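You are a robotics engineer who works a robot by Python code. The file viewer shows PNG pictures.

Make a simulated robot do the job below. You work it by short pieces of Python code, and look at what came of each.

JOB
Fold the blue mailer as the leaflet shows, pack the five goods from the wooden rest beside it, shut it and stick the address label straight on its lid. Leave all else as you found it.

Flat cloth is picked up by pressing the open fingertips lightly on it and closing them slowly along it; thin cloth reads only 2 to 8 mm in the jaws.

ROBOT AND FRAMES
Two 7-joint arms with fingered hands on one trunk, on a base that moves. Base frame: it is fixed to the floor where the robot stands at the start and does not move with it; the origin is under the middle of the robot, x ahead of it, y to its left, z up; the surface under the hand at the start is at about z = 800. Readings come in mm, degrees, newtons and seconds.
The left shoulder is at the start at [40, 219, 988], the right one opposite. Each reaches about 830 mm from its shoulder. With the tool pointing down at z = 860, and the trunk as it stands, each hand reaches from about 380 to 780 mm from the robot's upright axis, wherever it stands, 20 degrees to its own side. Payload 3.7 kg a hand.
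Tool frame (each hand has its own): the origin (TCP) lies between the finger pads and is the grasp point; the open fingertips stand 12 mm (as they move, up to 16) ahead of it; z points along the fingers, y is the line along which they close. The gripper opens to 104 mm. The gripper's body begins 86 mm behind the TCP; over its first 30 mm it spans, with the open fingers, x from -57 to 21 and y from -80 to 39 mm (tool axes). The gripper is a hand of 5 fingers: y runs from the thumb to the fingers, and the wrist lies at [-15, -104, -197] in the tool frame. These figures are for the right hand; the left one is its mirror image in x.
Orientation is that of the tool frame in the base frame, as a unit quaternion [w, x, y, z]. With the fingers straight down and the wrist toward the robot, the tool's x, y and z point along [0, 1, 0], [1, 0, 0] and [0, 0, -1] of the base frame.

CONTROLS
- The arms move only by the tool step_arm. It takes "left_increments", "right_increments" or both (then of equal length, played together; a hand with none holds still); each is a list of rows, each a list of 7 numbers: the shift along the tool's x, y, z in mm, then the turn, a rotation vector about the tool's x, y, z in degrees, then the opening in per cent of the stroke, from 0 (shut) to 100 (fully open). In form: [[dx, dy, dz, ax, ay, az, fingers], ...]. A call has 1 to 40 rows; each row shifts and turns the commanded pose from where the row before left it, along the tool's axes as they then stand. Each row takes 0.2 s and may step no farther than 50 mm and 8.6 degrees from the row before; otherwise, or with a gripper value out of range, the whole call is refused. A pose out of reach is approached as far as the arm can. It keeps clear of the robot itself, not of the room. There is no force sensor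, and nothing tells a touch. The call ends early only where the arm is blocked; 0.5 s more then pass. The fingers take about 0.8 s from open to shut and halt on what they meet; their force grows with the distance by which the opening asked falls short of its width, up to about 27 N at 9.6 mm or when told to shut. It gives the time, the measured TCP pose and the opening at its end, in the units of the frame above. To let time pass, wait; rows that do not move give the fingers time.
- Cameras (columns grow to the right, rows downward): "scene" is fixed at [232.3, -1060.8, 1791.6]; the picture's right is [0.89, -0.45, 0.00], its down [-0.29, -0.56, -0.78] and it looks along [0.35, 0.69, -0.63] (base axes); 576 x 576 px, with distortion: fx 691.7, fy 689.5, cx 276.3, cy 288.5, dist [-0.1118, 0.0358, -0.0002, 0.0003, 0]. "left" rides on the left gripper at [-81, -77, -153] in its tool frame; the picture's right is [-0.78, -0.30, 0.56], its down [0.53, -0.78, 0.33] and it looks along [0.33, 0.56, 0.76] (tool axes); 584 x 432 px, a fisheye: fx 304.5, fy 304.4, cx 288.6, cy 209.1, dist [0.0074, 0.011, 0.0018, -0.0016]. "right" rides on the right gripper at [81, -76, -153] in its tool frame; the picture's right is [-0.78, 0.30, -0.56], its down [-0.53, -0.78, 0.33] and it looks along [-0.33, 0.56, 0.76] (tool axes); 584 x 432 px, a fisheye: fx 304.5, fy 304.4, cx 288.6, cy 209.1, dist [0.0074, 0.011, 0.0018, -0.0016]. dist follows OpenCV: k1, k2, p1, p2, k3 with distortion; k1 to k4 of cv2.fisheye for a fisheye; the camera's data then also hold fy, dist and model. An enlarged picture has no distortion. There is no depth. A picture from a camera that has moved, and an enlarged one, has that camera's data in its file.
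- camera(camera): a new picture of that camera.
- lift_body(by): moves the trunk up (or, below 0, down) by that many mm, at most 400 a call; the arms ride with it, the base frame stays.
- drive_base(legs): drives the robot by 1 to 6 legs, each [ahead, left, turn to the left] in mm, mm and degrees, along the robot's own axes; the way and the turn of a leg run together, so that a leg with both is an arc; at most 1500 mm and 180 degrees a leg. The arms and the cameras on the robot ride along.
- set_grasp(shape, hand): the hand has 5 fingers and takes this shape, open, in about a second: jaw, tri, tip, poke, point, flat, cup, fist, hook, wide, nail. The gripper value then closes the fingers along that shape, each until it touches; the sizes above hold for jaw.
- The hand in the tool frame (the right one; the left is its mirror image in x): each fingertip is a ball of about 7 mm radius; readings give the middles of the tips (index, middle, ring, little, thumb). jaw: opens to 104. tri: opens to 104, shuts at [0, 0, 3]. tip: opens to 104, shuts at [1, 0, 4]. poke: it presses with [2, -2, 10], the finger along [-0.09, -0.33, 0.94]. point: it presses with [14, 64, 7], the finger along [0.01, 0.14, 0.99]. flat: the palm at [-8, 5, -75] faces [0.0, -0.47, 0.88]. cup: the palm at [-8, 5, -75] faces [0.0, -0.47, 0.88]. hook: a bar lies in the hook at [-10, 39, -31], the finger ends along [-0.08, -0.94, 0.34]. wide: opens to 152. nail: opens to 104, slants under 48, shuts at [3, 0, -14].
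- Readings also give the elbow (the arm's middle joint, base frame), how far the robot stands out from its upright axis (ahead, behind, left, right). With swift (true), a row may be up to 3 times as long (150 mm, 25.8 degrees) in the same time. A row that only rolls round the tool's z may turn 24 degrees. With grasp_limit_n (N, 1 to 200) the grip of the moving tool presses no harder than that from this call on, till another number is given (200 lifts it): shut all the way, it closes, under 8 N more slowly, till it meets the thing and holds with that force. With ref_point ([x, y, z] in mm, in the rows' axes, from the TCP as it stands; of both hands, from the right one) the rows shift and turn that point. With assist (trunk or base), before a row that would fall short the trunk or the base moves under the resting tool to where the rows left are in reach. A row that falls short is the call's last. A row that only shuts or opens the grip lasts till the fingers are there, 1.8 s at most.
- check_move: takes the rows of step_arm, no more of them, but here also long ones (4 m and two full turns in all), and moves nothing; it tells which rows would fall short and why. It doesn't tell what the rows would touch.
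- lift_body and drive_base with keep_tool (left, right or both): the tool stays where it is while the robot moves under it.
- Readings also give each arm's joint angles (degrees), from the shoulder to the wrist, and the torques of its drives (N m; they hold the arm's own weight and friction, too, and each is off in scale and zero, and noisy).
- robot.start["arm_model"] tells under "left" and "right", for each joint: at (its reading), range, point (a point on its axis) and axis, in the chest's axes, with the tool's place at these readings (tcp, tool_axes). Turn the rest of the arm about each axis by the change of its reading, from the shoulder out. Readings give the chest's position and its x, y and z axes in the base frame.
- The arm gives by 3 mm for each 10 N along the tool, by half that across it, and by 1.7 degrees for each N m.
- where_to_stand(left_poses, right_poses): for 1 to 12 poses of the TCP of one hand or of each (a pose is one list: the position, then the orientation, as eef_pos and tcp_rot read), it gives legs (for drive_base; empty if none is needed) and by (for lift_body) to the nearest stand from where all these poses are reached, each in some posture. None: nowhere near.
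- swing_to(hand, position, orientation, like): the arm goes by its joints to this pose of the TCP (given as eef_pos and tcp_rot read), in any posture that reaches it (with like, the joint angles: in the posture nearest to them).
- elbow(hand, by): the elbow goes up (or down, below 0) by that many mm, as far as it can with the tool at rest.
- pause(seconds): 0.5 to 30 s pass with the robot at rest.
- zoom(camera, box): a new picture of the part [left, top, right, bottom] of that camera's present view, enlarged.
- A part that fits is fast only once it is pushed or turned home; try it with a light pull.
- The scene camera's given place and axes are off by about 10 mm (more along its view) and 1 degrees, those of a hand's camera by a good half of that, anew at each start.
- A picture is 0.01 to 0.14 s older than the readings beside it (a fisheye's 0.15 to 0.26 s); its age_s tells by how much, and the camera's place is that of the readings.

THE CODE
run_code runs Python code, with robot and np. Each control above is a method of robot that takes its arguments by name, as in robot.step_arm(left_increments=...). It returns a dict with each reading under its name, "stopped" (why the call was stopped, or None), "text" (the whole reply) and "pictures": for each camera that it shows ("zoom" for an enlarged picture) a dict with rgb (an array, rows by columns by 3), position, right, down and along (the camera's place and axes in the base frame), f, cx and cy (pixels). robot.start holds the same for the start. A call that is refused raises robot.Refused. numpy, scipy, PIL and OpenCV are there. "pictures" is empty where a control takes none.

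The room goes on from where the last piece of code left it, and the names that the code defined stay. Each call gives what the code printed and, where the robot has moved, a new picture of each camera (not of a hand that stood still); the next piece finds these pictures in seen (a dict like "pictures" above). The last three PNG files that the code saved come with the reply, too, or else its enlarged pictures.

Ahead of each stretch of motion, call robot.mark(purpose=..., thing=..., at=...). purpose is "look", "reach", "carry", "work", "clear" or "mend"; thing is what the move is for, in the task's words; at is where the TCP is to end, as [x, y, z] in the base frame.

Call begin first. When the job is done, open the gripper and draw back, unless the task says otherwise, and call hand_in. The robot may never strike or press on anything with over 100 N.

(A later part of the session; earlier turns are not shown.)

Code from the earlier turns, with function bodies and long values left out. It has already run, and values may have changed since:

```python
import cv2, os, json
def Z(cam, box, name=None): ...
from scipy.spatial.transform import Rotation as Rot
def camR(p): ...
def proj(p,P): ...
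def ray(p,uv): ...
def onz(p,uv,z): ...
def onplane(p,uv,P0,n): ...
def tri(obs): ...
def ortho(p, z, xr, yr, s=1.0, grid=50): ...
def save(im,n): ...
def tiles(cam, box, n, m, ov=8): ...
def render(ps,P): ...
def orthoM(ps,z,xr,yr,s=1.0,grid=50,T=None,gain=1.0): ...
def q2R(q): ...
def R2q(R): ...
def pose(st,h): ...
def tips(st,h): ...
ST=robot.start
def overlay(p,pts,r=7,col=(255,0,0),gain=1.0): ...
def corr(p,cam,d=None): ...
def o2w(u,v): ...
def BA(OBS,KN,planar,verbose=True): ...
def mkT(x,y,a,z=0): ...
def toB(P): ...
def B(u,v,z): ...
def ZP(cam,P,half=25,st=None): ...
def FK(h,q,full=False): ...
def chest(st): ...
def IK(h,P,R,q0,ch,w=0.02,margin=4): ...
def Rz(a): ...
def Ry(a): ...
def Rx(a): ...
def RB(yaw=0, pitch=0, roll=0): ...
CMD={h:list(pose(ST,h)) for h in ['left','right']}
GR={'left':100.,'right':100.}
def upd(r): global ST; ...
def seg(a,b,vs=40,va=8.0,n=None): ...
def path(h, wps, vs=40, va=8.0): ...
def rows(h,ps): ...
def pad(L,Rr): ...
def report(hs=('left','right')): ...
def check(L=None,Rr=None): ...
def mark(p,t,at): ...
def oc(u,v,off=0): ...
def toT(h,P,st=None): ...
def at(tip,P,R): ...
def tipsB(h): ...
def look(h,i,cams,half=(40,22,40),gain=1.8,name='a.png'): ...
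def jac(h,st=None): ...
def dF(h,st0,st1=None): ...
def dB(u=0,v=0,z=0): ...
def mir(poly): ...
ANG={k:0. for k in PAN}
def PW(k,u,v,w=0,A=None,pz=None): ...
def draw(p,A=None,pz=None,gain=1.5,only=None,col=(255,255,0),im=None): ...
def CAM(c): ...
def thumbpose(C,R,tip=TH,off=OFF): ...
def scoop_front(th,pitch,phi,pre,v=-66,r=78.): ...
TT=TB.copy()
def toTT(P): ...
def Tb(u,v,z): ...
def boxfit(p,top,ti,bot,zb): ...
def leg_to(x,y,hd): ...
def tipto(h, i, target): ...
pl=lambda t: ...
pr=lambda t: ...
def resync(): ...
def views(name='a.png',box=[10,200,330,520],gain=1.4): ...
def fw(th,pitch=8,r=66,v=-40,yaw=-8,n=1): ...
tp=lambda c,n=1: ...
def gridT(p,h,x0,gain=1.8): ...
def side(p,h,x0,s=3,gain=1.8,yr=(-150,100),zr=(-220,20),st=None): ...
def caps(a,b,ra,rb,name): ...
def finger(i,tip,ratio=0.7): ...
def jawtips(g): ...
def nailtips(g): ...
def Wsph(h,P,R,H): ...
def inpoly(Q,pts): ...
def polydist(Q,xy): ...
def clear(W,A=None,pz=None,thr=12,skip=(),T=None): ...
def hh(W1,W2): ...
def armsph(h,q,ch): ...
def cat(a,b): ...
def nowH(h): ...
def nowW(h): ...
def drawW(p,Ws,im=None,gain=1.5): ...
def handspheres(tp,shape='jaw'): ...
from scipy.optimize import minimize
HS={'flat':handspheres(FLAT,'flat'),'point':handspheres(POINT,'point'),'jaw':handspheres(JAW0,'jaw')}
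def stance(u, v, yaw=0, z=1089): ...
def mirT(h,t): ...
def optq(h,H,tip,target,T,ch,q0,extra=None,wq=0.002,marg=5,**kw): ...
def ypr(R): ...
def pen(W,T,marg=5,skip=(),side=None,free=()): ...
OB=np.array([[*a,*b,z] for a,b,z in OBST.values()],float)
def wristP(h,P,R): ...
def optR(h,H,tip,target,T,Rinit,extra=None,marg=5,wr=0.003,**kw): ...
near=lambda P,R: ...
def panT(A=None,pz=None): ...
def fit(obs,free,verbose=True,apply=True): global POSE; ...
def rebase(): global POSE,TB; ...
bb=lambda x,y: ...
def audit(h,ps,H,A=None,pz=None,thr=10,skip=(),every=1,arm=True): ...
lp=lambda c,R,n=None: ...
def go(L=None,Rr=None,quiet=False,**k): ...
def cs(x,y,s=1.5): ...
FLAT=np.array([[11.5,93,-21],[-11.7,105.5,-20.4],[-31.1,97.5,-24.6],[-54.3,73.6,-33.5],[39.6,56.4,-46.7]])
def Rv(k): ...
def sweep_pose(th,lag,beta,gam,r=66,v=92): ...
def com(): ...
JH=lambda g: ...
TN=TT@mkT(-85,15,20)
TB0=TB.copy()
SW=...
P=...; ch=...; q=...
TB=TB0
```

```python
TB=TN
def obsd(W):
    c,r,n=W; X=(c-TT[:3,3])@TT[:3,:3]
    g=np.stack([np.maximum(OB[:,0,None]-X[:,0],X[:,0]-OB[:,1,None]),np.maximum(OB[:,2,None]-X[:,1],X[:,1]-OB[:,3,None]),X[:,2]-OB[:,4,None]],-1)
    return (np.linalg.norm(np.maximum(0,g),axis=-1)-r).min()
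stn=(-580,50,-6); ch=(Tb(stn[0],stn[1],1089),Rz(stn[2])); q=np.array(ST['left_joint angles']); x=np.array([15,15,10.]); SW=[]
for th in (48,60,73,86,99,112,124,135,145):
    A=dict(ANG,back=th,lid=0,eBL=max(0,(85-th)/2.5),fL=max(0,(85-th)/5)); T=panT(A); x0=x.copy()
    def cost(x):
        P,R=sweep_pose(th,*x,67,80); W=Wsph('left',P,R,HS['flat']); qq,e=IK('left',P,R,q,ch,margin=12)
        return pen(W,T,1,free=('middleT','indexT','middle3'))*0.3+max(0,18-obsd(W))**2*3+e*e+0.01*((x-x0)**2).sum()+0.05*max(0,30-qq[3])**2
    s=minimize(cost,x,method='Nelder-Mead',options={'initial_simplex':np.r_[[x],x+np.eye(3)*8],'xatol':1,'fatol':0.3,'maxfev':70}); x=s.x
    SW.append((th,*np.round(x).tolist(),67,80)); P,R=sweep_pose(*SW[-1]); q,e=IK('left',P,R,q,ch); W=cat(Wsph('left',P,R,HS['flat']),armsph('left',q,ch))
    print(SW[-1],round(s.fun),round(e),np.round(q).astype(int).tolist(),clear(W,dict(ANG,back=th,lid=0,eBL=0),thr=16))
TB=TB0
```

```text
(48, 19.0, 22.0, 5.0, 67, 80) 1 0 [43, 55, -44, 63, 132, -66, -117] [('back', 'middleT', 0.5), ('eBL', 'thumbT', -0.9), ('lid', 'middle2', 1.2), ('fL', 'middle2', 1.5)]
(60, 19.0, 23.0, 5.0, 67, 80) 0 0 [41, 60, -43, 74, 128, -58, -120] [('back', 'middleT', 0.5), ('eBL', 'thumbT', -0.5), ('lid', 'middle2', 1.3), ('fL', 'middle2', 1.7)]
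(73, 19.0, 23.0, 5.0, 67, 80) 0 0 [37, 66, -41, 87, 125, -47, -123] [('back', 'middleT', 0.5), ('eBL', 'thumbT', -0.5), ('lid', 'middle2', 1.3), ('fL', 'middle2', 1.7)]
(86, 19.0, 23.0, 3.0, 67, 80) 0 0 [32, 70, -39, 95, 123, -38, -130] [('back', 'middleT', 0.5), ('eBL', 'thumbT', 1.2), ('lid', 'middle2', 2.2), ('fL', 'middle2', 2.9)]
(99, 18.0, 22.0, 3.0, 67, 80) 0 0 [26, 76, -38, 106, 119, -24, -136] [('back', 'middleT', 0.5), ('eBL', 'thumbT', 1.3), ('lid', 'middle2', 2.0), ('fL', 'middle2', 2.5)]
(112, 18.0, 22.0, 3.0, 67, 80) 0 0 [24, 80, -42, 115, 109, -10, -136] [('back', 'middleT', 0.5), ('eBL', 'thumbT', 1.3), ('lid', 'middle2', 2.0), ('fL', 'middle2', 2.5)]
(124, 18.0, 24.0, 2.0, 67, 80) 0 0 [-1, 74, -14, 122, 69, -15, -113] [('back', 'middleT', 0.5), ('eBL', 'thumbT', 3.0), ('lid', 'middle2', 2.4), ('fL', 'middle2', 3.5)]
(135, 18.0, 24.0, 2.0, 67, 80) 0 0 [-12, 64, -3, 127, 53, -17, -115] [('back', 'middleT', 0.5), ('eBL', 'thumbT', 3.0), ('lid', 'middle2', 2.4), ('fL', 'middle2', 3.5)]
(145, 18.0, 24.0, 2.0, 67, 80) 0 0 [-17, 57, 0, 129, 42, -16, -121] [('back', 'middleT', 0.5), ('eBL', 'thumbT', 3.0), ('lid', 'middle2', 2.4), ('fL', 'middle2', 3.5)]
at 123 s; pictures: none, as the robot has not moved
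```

```python
mark('mend','blue mailer',PW('front',-119.5,-5))
r=upd(robot.set_grasp(shape='jaw',hand='right')); GR['right']=100; print(ST['right_fingertips'])
tg=Tb(-580,50,0); leg=leg_to(tg[0],tg[1],-6); print(leg)
r=upd(robot.drive_base(legs=[leg],keep_tool='both')); print(r['stopped'],r['robot x, y, heading'],r['text'][-60:]); report(); resync()
TB=TN; Pw,Rw=sweep_pose(46,19,23,5,67,80); TB=TB0
L=path('left',[(Pw+dB(0,10,12),Rw,100),(Pw,Rw,100,1)])
audit('left',L,HS['flat'],thr=14)
Pg=PW('front',-79.5-40,-5); Rg=RB(0,16)
Rr=path('right',[(B(-50,15,925),RB(-8,6),80,2),(Pg+Rg@[0,0,-70],Rg,60,3),(Pg,Rg,50,3)])
audit('right',Rr,JH,thr=10)
```

```text
[[5.9, 56.1, 3.6], [-11.9, 50.5, 3.6], [-27.9, 55.1, 1.1], [-42.2, 48.3, -15.0], [-0.5, -58.0, 1.9]]
[-41.44521561368891, -26.94378402348103, -13.1]
None [-44.5, -61.6, -5.9]  -0.0016], [0.1061, 0.9944, -0.0018], [0.0018, 0.0016, 1.0]]
left B [270.2  70.1 888.3] err [-1.4 -2.3 -0.7] rot [-0.1  0.1 -0.3] gap 96.0 q [30, 65, -31, 93, 126, -47, -166]
right B [ -6.3  36.8 886.6] err [ 0.4 -0.5 -3.4] rot [ 0.1  0.2 -0.2] gap 97.9 q [96, 17, -98, 118, 56, -72, 79]
0 ik 0 [31, 65, -33, 91, 127, -49, -160] [('lid', 'littleT', 12.3)]
1 ik 0 [32, 65, -34, 89, 127, -51, -153] []
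2 ik 0 [34, 64, -36, 87, 128, -52, -147] []
3 ik 0 [35, 64, -37, 84, 129, -55, -141] []
4 ik 0 [37, 63, -39, 81, 130, -57, -136] []
5 ik 0 [38, 62, -40, 77, 131, -60, -130] []
6 ik 0 [40, 60, -42, 73, 132, -62, -125] []
7 ik 0 [41, 59, -43, 68, 132, -65, -120] []
8 ik 0 [43, 57, -45, 63, 133, -68, -116] []
9 ik 0 [44, 54, -45, 61, 132, -68, -117] []
0 ik 0 [98, 24, -97, 124, 56, -68, 73] []
1 ik 0 [99, 33, -96, 129, 57, -62, 66] []
2 ik 0 [97, 39, -97, 134, 52, -58, 64] []
3 ik 0 [95, 46, -98, 138, 47, -53, 61] []
4 ik 3 [94, 53, -101, 140, 44, -45, 57] []
5 ik 0 [89, 52, -101, 139, 37, -45, 59] []
6 ik 0 [85, 50, -102, 137, 32, -45, 60] []
7 ik 0 [81, 49, -103, 135, 27, -44, 61] []
at 128 s; pictures: scene, right
```

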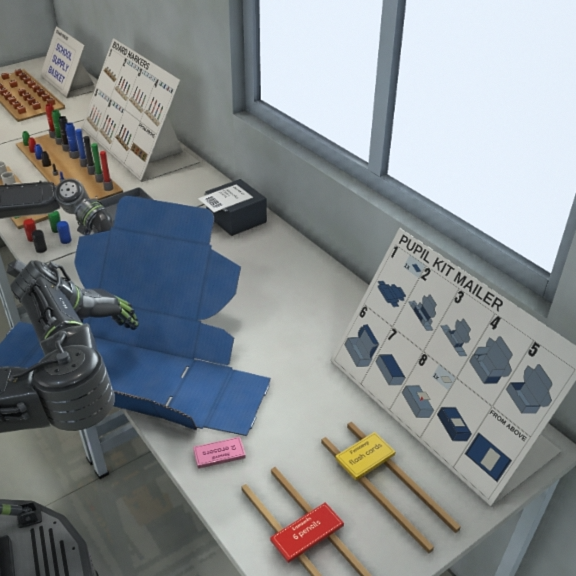

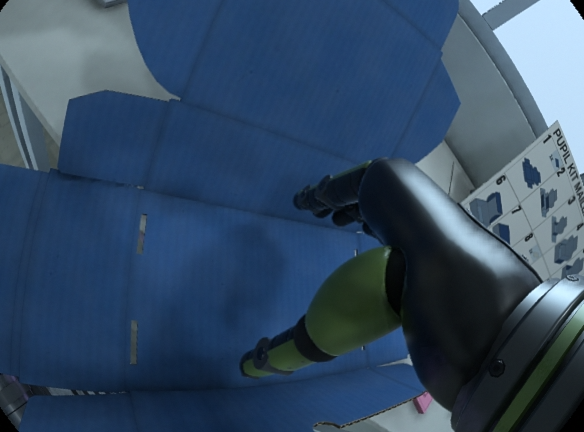

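```python
a,b,c=views(box=[0,150,320,470]); print(tipsB('left'),clear(nowW('left')))
```

```text
[[179.3  72.6 848.3]
 [164.6  59.3 862.5]
 [168.9  56.3 887.3]
 [175.1  68.4 918.6]
 [214.5 110.6 840.3]] [('lid', 'littleT', 4.3)]
at 131 s; pictures: a.png
```

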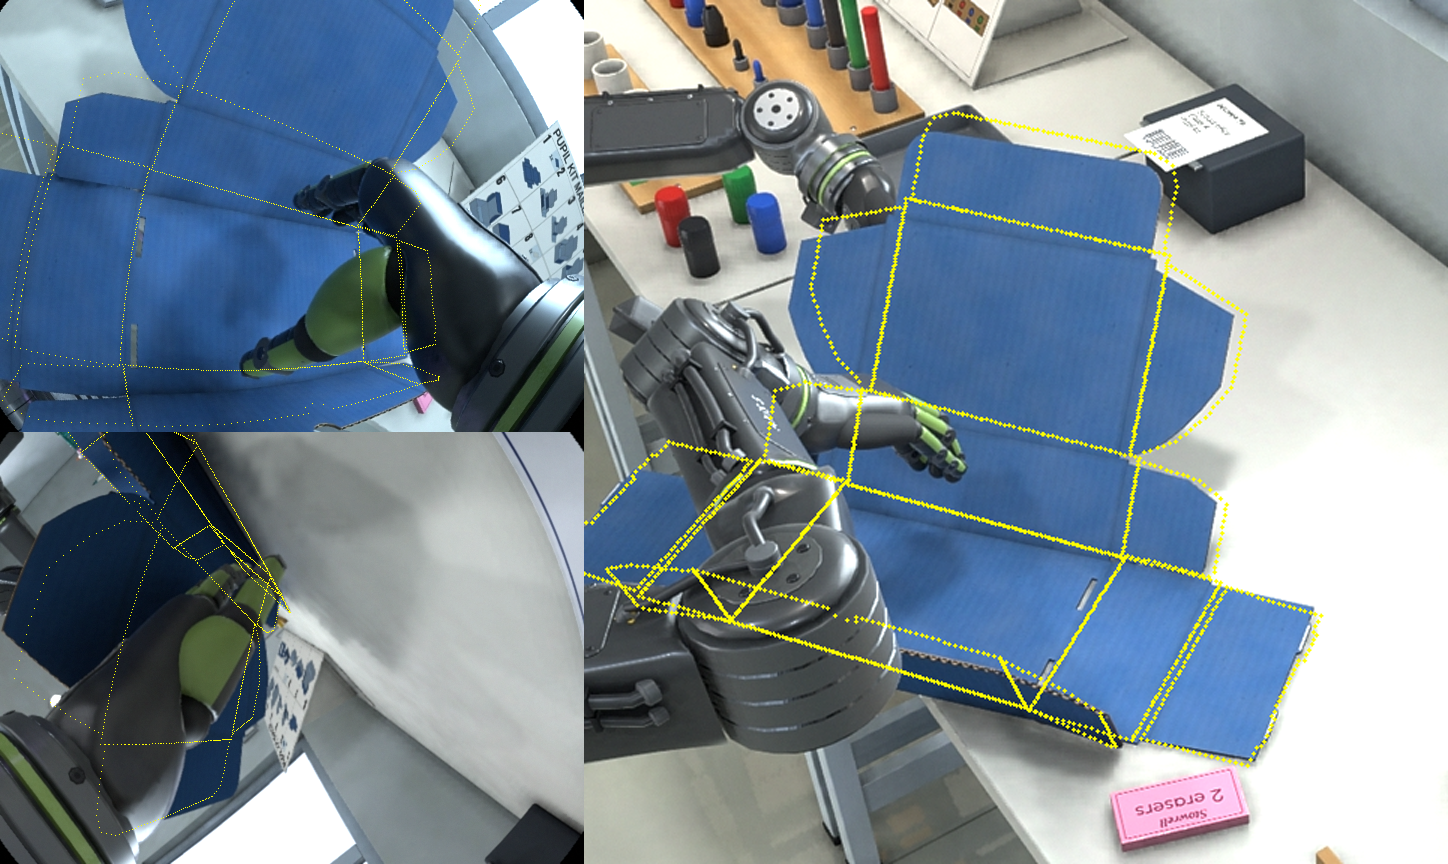

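```python
obs=[(c,cs(1313,607),'iR',(73.6,-285.5)),(c,cs(1254,759),'iR',(-73.6,-285.5)),(c,cs(1233,315),'fR',(282.5,-182)),(c,cs(802,240),'fL',(282.5,182)),(c,cs(1087,594),'floor',(42,-117.4)),
 (a,(142,235),'floor',(42,117.4)),(a,(134,342),'floor',(-42,117.4)),(a,(179,100),'lid',(158,116)),(a,(66,102),'eBL',(140,196)),(a,(314,425),'front',(-158,11))]
fit(obs,['u','v','yaw','back','lid','eBL']); rebase(); TB0=TB.copy()
print(toTT(TB[:3,3]),np.degrees(np.arctan2(TB[1,0],TB[0,0]))-9.25,'CoM',toTT(com()))
Pg=PW('front',-79.5-40,-5); Rg=RB(0,12)
Rr=path('right',[(B(-50,15,925),RB(-10,4),80,2),(Pg+Rg@[0,0,-62],Rg,60,3)])
L=path('left',[(Pw+dB(0,10,12),Rw,100),(Pw,Rw,100,1)])
audit('right',path('right',[(B(-50,15,925),RB(-10,4),80,2),(Pg+Rg@[0,0,-62],Rg,60,3),(Pg,Rg,50,3)]),JH,thr=10)
mark('mend','blue mailer',Pg); go(L,Rr)
a,b,c=views(box=[0,150,320,470])
```

```text
{'u': -12.4, 'v': -0.0, 'yaw': 3.7, 'back': 62.0, 'lid': -18.9, 'eBL': -5.3} res [2.6 1.2 1.1 2.  2.5 2.8 1.1 6.1 2.7 2.9]
[-158.4  -34.8    0. ] 38.108758672304994 CoM [-111.     2.5  854.3]
0 ik 0 [98, 26, -97, 124, 57, -67, 71] []
1 ik 0 [100, 35, -96, 129, 61, -61, 61] []
2 ik 0 [98, 41, -97, 133, 58, -56, 57] []
3 ik 0 [96, 47, -98, 136, 55, -51, 52] []
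4 ik 0 [94, 54, -100, 138, 54, -44, 46] []
5 ik 0 [91, 53, -101, 136, 49, -43, 47] []
6 ik 0 [87, 52, -102, 135, 44, -42, 49] []
7 ik 0 [83, 51, -102, 133, 39, -42, 50] []
left B [309.3  80.2 780.8] err [-1.  -0.4 -0.4] rot [ 0.3 -0.2 -0. ] gap 96.0 q [43, 54, -44, 62, 131, -68, -116]
right B [-103.9   -4.9  898.8] err [-0.5  0.1 -1.7] rot [-0.1 -0.  -0.1] gap 62.5 q [94, 54, -99, 138, 54, -44, 46]
at 135 s; pictures: scene, right, left, a.png
```

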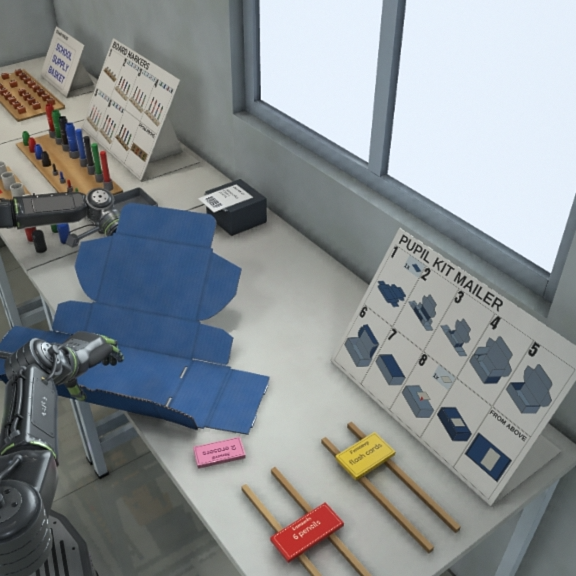

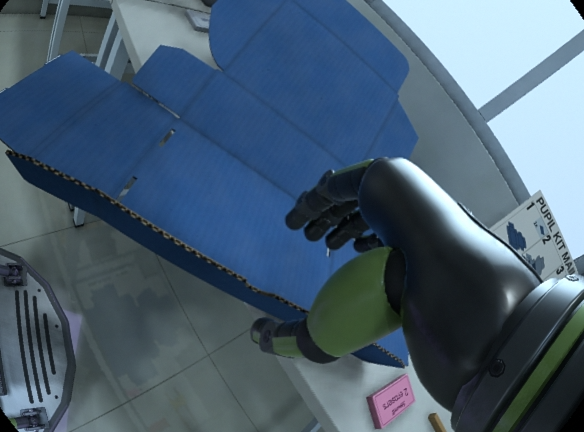

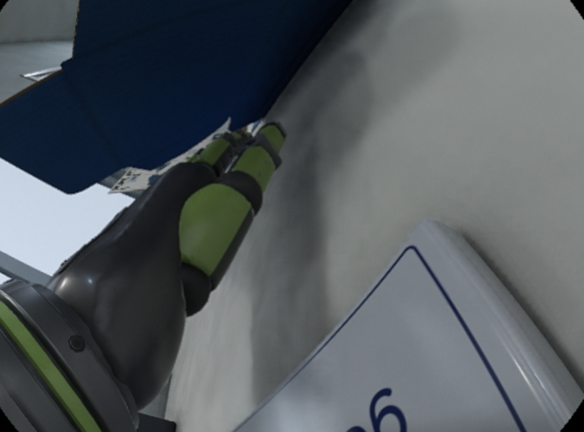

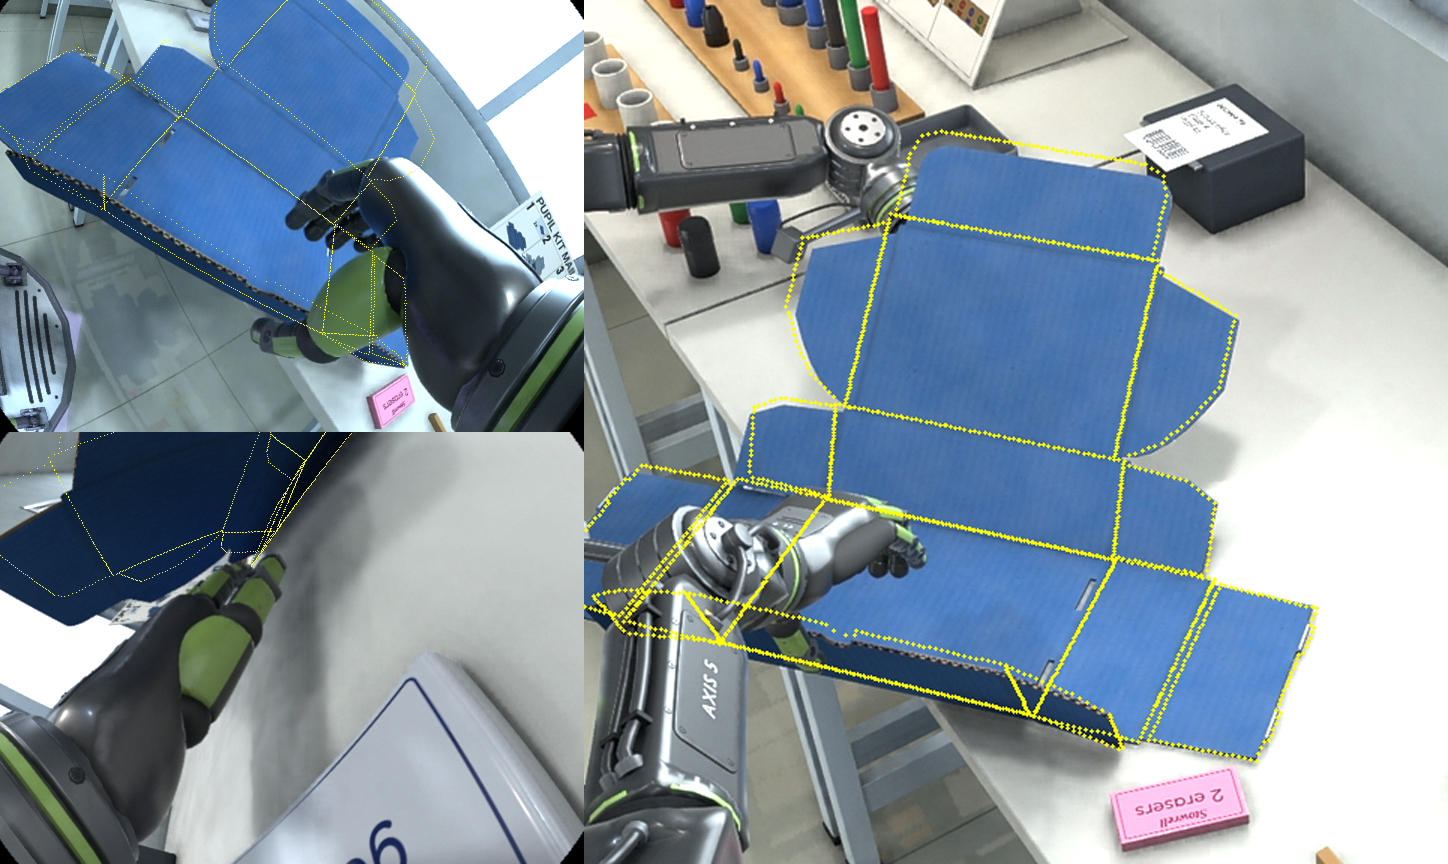

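```python
obs=[(c,cs(1313,607),'iR',(73.6,-285.5)),(c,cs(1254,759),'iR',(-73.6,-285.5)),(c,cs(1236,320),'fR',(282.5,-182)),(c,cs(812,250),'fL',(282.5,182)),(c,cs(1087,594),'floor',(42,-117.4)),(c,cs(757,414),'eBL',(140,196)),
 (a,(167,137),'floor',(42,117.4)),(a,(129,186),'floor',(-42,117.4)),(a,(221,70),'lid',(158,116)),(a,(161,45),'eBL',(140,196)),(a,(72,52),'iL',(73.6,285.5)),(a,(248,285),'front',(-158,11)),(c,cs(852,646),'front',(-158,-11))]
fit(obs,['u','v','yaw','back','lid','eBL','front']); rebase(); TB0=TB.copy()
Pg=PW('front',-79.5-40,-5); Rg=RB(0,12)
Rr=path('right',[(Pg,Rg,35,3),(None,None,0,1)]); go(None,Rr); print(ST['right_fingertips'],tipsB('right'))
Pc,Rc=CMD['right']; D=TN@np.linalg.inv(TB0)
Pn=D[:3,:3]@Pc+D[:3,3]; Rn=D[:3,:3]@Rc
Rr=path('right',[(Pc+[0,0,4]+(Pn-Pc)*0.1,None,0,1),(Pn+[0,0,4],Rn,0,6),(Pn,Rn,0,1)])
mark('carry','blue mailer',Pn); go(None,Rr); TB=TN.copy()
a,b,c=views(box=[0,150,320,470])
```

```text
{'u': -5.0, 'v': -0.5, 'yaw': 1.2, 'back': 49.8, 'lid': -14.9, 'eBL': -8.6, 'front': 69.1} res [1.7 3.2 2.7 0.9 0.7 0.5 0.5 3.6 4.  0.6 2.9 1.4 0.6]
right B [-92.6  -4.5 839.7] err [1.2 0.5 0.9] rot [-0.1  0.  -0.1] gap 0.0 q [84, 53, -102, 134, 42, -40, 46]
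[[6.9, 3.7, 3.0], [-11.1, 4.2, 2.7], [-28.2, 2.5, -0.9], [-43.0, 3.0, -12.0], [1.0, -7.6, 1.7]] [[-88.4   2.4 837.5]
 [-88.  -15.6 838. ]
 [-90.4 -32.7 841.2]
 [-92.3 -47.5 852.2]
 [-99.7  -3.5 836.5]]
right B [  2.6  19.1 841.5] err [-0.6  0.4  2.7] rot [-0.3 -0.4  0.2] gap 0.0 q [77, 27, -94, 125, 28, -68, 73]
at 141 s; pictures: scene, right, left, a.png
```

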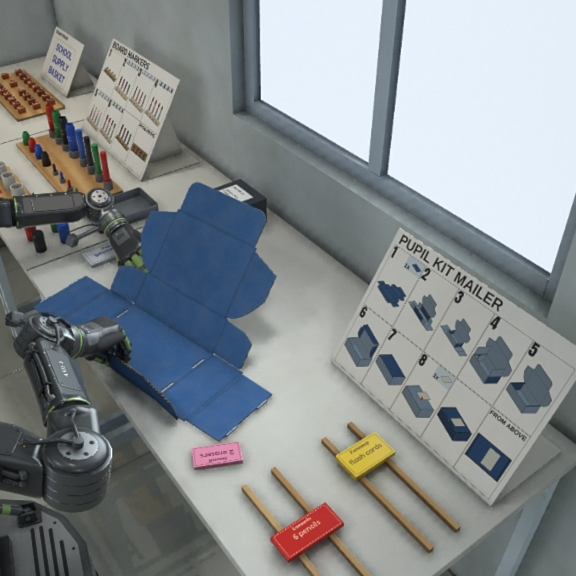

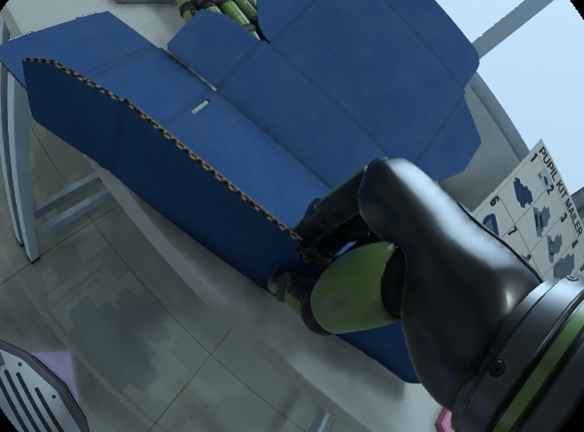

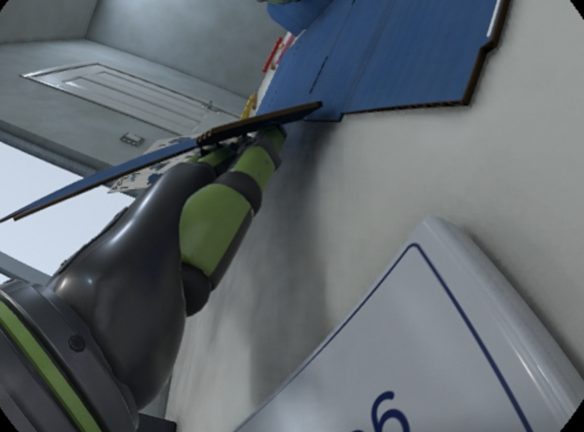

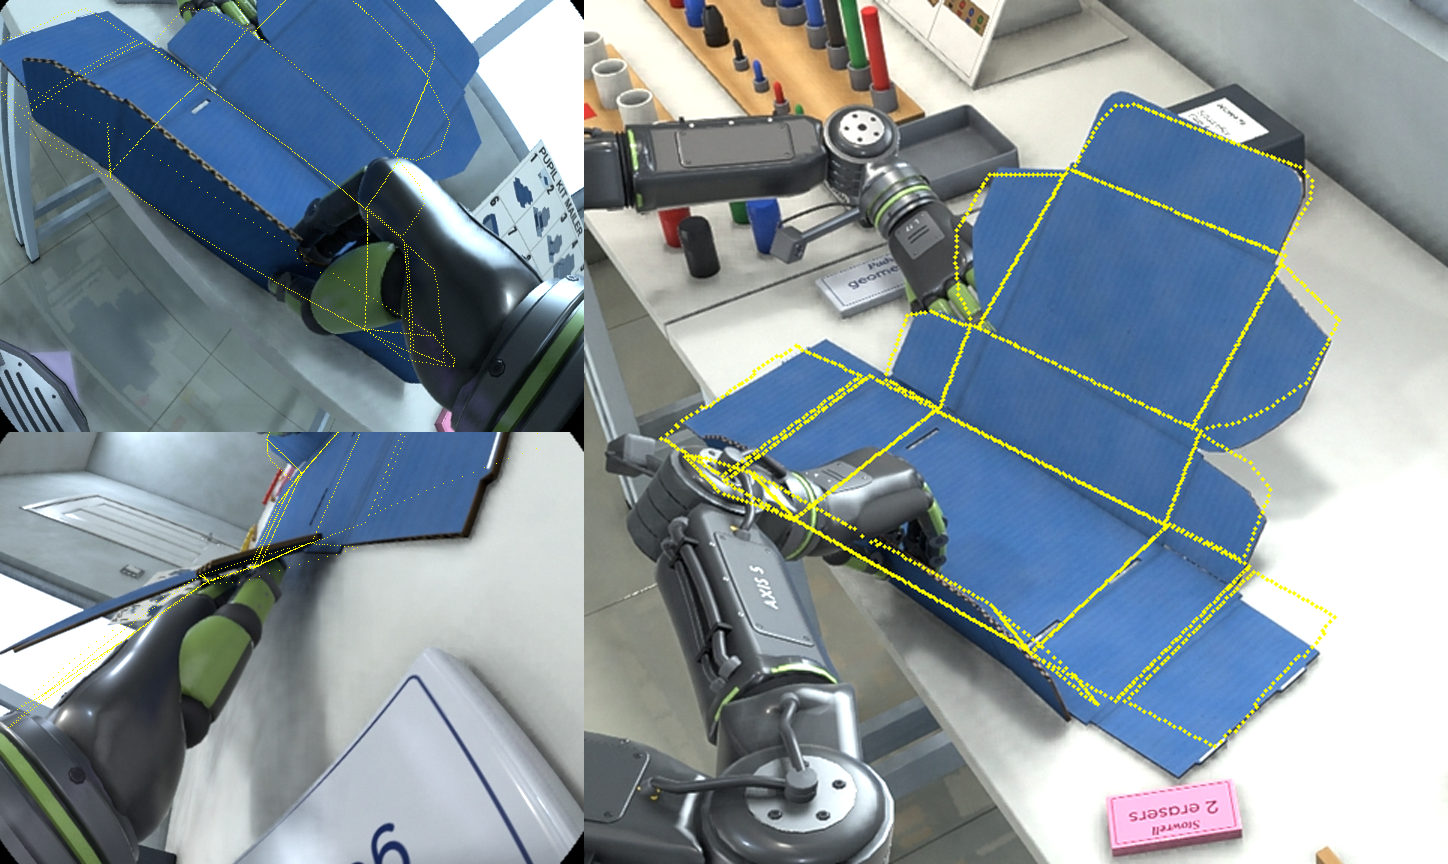

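```python
obs=[(c,cs(1319,652),'iR',(73.6,-285.5)),(c,cs(1178,776),'iR',(-73.6,-285.5)),(c,cs(1331,343),'fR',(282.5,-182)),(c,cs(998,169),'fL',(282.5,182)),(c,cs(923,440),'floor',(42,117.4)),(c,cs(826,340),'iL',(73.6,285.5)),(c,cs(1265,521),'eBR',(140,-196)),
 (a,(201,107),'floor',(42,117.4)),(a,(268,42),'lid',(158,116)),(a,(108,11),'iL',(73.6,285.5)),(a,(129,101),'front',(-158,121)),(b,bb(468,535),'iL',(73.6,285.5)),(c,cs(1073,164),'lid',(313.7,113))]
POSE=[0,0,-5,0,0,0]
fit(obs,['u','v','yaw','back','lid','front']); rebase()
a,b,c=views(box=[0,150,320,470]); print(tipsB('left'),tipsB('right'),ypr(CMD['right'][1]),clear(nowW('left')))
print(toTT(TB[:3,3]),np.degrees(np.arctan2(TB[1,0],TB[0,0]))-9.25)
```

```text
{'u': -8.4, 'v': -8.3, 'yaw': -6.0, 'back': 54.5, 'lid': -6.2, 'front': 77.9} res [3.5 4.2 1.3 2.2 0.4 0.5 0.4 0.9 1.5 1.  1.  1.6 0.9]
[[115.1 117.  829.8]
 [128.6 101.6 842.6]
 [149.8 103.3 851.9]
 [178.1 121.1 858.8]
 [102.6 169.9 824.6]] [[-81.3   1.3 839.6]
 [-81.4 -16.6 838.3]
 [-80.8 -33.2 843. ]
 [-81.1 -48.1 854. ]
 [-92.9  -6.4 837.9]] [6, 12, 0] [('back', 'index3', 4.5), ('eBL', 'thumb2', -8.7), ('lid', 'middle3', 11.8)]
[-90.    4.3   0. ] 14.047199416501183
at 141 s; pictures: a.png
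```

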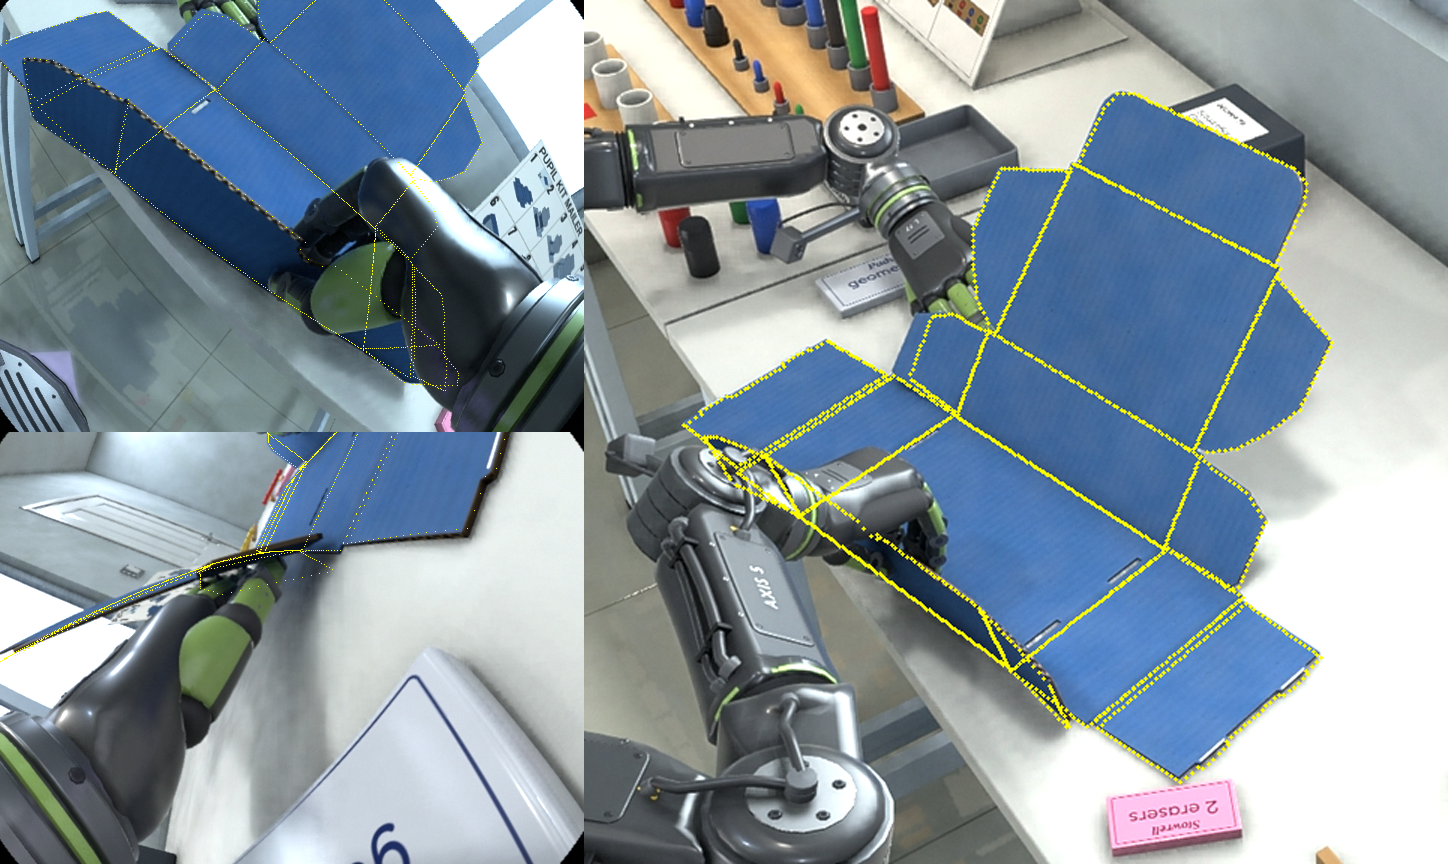

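```python
import inspect, time
a,b,c=views()
report()
print({k:(np.round(v,1).tolist() if not isinstance(v,str) else v) for k,v in ST.items() if k in ('left_joint angles','right_joint angles')})
print(list(ST.keys()))
```

```text
left B [173.8 178.4 780.9] err [-0.8 -0.4 -0.3] rot [ 0.3 -0.1 -0. ] gap 0.1 q [43, 54, -44, 61, 131, -68, -116]
right B [-86.   -5.4 841.5] err [-0.7  0.1  2.7] rot [-0.1 -0.5  0.2] gap 0.0 q [77, 27, -94, 125, 28, -68, 73]
{'left_joint angles': [42.9, 54.1, -44.1, 61.3, 131.2, -68.1, -116.3], 'right_joint angles': [76.8, 27.4, -94.3, 124.8, 27.8, -68.4, 72.7]}
['stopped', 'text', 't', 'left_eef_pos', 'left_tcp_rot', 'left_finger_gap', 'left_shape', 'left_fingertips', 'left_joint angles', 'left_joint torques', 'left_elbow', 'right_eef_pos', 'right_tcp_rot', 'right_finger_gap', 'right_shape', 'right_fingertips', 'right_joint angles', 'right_joint torques', 'right_elbow', "right joints allow a turn about the tool's z of", 'trunk travel left (down, up)', 'robot x, y, heading', 'stands out', 'chest position', 'chest axes', 'pictures']
at 141 s; pictures: a.png
```

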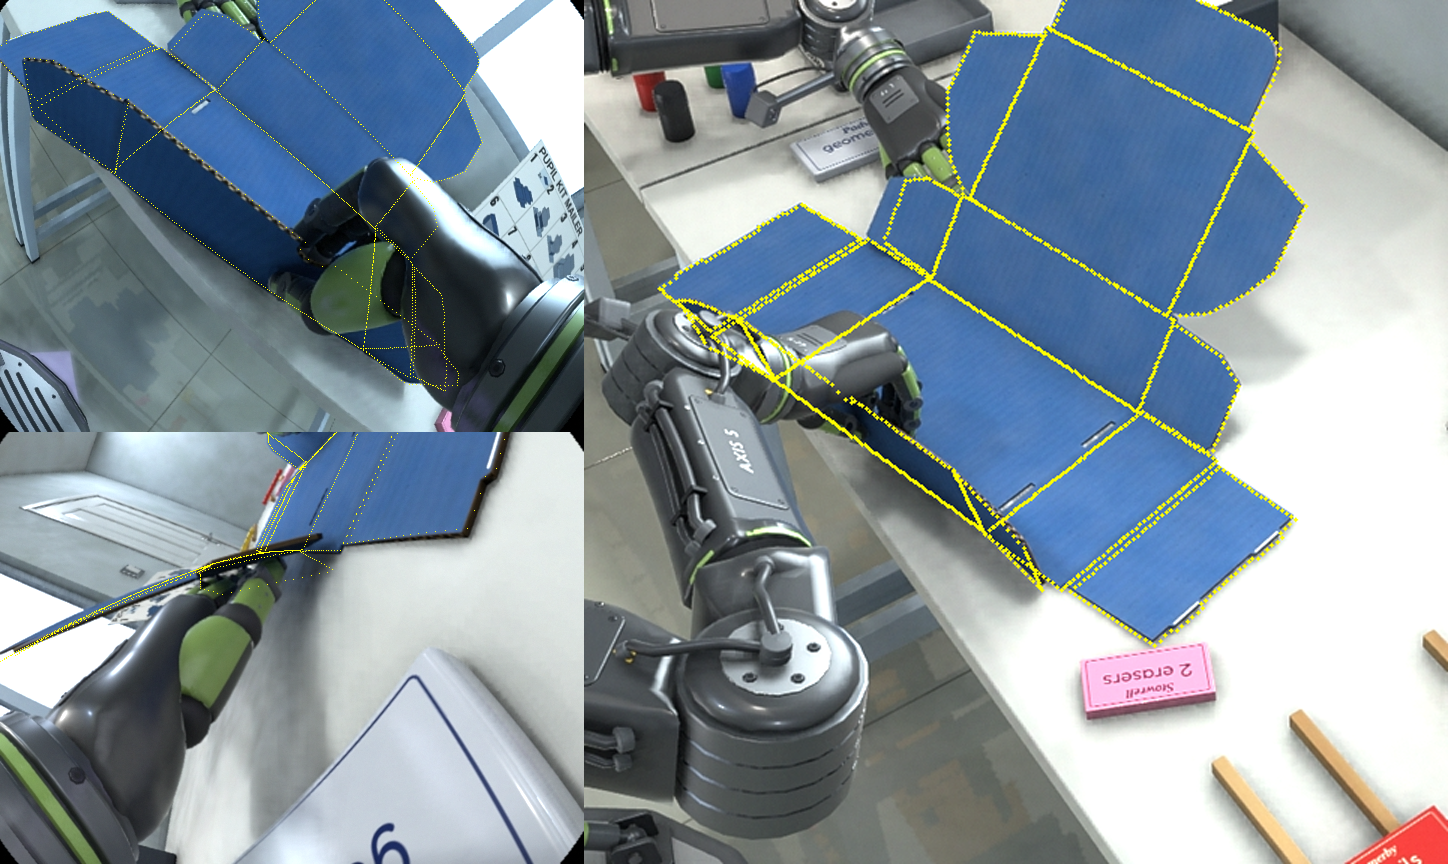

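```python
p=CAM('scene'); z=Z('scene',[250,330,576,576])
print(z['rgb'].shape)
save(np.hstack([cv2.resize(p['rgb'],(864,864),interpolation=cv2.INTER_CUBIC),cv2.resize(z['rgb'],(int(z['rgb'].shape[1]*864/z['rgb'].shape[0]),864),interpolation=cv2.INTER_CUBIC)]),'a.png')
import os; print([f for f in os.listdir('.') if f.endswith('.png')])
```

```text
(576, 576, 3)
['a.png', 'c.png', 'b.png']
at 141 s; pictures: a.png
```

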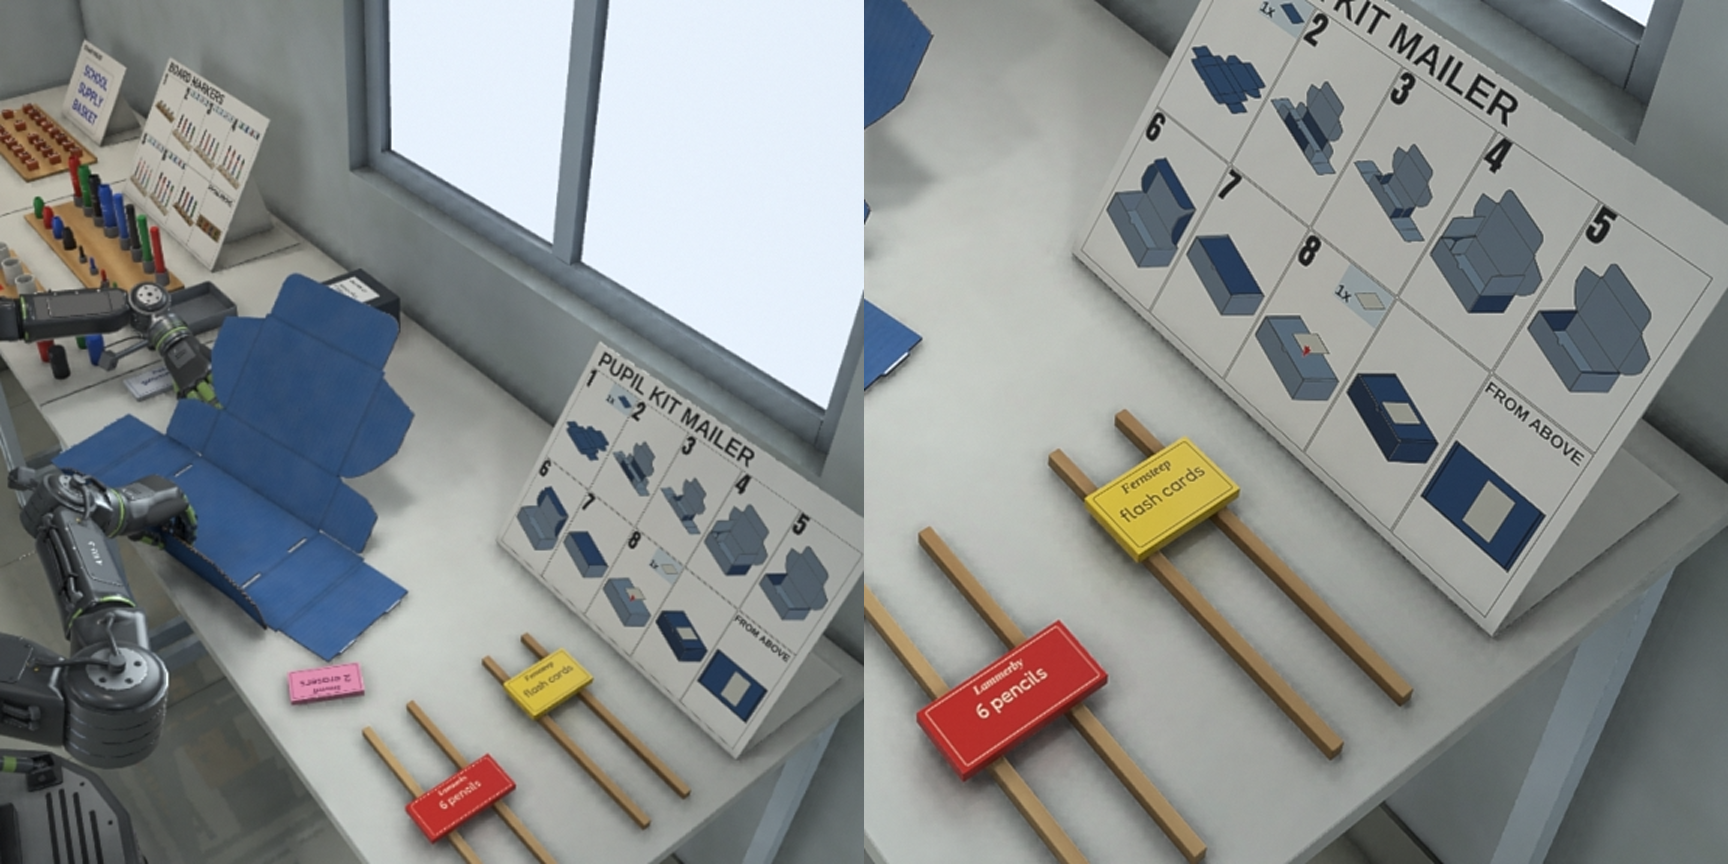

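```python
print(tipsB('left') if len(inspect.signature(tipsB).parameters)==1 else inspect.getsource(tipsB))
print(FLAT)
print(ypr(CMD['left'][1]), ypr(CMD['right'][1]))
ths=[58,64,70,78,86,94,102,110,118,124,130,136,142]
def sp(th):
    lag=19 if th<=124 else 19+(th-124)*11/18
    gam=np.interp(th,[56,86],[5,-4])
    v=np.interp(th,[56,86],[95,82])
    return sweep_pose(th,lag,23,gam,67,v)
ps=[(*sp(t),100) for t in ths]
print(np.round(ps[0][0]-CMD['left'][0],1), np.degrees(Rot.from_matrix(ps[0][1]@CMD['left'][1].T).magnitude()))
audit('left',ps,HS['flat'],[dict(ANG,back=t,lid=-2,eBL=5) for t in ths],thr=12)
```

```text
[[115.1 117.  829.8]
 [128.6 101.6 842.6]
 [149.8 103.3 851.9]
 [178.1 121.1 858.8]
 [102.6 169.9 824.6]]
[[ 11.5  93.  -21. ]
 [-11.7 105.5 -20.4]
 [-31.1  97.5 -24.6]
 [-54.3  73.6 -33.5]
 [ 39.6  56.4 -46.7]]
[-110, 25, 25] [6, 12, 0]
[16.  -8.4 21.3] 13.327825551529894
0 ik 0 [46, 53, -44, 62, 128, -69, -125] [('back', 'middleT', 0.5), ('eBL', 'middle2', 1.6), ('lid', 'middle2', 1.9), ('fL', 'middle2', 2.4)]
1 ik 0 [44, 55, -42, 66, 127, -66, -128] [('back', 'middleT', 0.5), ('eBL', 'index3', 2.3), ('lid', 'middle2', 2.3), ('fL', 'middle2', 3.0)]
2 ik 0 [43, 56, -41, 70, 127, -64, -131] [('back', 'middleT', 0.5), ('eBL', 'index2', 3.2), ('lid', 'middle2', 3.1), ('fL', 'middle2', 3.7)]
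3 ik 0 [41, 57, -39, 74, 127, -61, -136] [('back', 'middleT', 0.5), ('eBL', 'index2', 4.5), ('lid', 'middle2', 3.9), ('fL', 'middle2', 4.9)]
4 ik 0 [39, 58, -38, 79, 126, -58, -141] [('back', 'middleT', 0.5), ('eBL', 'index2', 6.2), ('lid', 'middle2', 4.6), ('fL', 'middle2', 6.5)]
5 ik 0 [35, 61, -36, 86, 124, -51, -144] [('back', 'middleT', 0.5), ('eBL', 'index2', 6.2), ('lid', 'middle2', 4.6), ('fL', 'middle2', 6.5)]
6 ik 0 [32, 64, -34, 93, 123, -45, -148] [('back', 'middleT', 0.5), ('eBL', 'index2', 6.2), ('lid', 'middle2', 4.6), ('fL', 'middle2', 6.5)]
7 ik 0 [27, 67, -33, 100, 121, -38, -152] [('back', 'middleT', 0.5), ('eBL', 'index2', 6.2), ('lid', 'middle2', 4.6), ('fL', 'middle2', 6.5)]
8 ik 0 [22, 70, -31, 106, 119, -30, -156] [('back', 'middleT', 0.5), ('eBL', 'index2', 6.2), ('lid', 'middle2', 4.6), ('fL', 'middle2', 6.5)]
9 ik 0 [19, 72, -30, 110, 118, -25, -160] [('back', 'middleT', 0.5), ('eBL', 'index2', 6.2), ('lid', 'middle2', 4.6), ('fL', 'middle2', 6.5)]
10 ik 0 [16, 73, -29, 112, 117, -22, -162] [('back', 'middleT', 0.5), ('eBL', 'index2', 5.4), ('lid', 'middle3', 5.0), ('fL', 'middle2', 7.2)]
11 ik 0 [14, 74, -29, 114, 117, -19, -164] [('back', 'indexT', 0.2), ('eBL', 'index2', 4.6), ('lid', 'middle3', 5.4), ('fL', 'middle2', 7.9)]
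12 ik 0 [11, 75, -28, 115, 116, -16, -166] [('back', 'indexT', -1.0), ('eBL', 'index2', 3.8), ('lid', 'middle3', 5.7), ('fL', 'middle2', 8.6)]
at 141 s; pictures: none, as the robot has not moved
```

```python
P0,Rr0=CMD['right']
print(toB(P0), tipsB('right'))
q=np.array(ST['right_joint angles'])
for pitch,dz in((12,0),(22,0),(30,0)):
    R=RB(6,pitch,0); P=pose(ST,'right')[0]
    qq,e=IK('right',P,R,q,chest(ST))
    W=cat(Wsph('right',P,R,JH(0)),armsph('right',qq,chest(ST)))
    out=[]
    for th in (100,110,120,130,136,142):
        for l in range(0,-90,-2):
            c=clear(W,dict(ANG,back=th,lid=l),thr=0,skip=('front','floor','eFL','eFR'))
            if not c: break
            last=c
        out.append((th,l,last[0][:2] if l<0 else None))
    print(pitch,round(e),out, clear(W,thr=5))
# hand-hand clearance
for t in (118,130,142):
    P,R=sp(t); print(t,hh(Wsph('left',P,R,HS['flat']),nowW('right')))
```

```text
[-85.3  -5.6 838.8] [[-81.3   1.3 839.6]
 [-81.4 -16.6 838.3]
 [-80.8 -33.2 843. ]
 [-81.1 -48.1 854. ]
 [-92.9  -6.4 837.9]]
12 0 [(100, 0, None), (110, 0, None), (120, 0, None), (130, 0, None), (136, 0, None), (142, -10, ('lid', 'palm'))] [('front', 'thumb2', -4.4)]
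22 0 [(100, 0, None), (110, 0, None), (120, 0, None), (130, 0, None), (136, 0, None), (142, -4, ('lid', 'palm'))] [('front', 'thumb2', -4.4)]
30 0 [(100, 0, None), (110, 0, None), (120, 0, None), (130, 0, None), (136, 0, None), (142, 0, None)] [('front', 'thumb2', -4.6)]
118 (133.2, 'ringT', 'index1')
130 (120.0, 'ringT', 'index1')
142 (110.1, 'ringT', 'index1')
at 141 s; pictures: none, as the robot has not moved
```

```python
st_free=ST
Rr=path('right',[(CMD['right'][0]+[0,0,-5.5],None,None,2)])
ths=[57,62,68,74,80,86,92,98,104,110]
L=[(CMD['left'][0],CMD['left'][1],100)]
L=path('left',[(*sp(ths[0]),100,3)]+[(*sp(t),100,1) for t in ths[1:]])
mark('work','back wall of the mailer',L[-1][0])
go(L,Rr)
print(dF('right',st_free),dF('left',st_free)); print(tipsB('left'),tipsB('right'))
ANG.update(back=110,eBL=5,lid=-4)
a,b,c=views(box=[10,180,340,510])
```

```text
left B [155.  141.1 882.7] err [ 1.1 -0.2  1.4] rot [ 0.1 -0.2  0.4] gap 0.1 q [28, 68, -34, 100, 120, -37, -151]
right B [-84.7  -4.7 840.6] err [0.6 0.9 7.3] rot [-0.2 -0.4  0.3] gap 0.0 q [78, 27, -95, 125, 28, -68, 73]
[ 1.1 -0.1 -7.9] [-0.3  0.8 -1.4]
[[ 76.   97.8 850.3]
 [ 69.2  80.2 866.7]
 [ 68.2  80.6 890.3]
 [ 78.9  94.  919.8]
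 [ 82.7 150.8 840.5]] [[-80.4   0.3 838.4]
 [-79.9 -15.8 838.6]
 [-79.4 -32.5 842.1]
 [-79.7 -47.3 853.1]
 [-91.6  -5.7 837. ]]
at 144 s; pictures: scene, left, a.png
```

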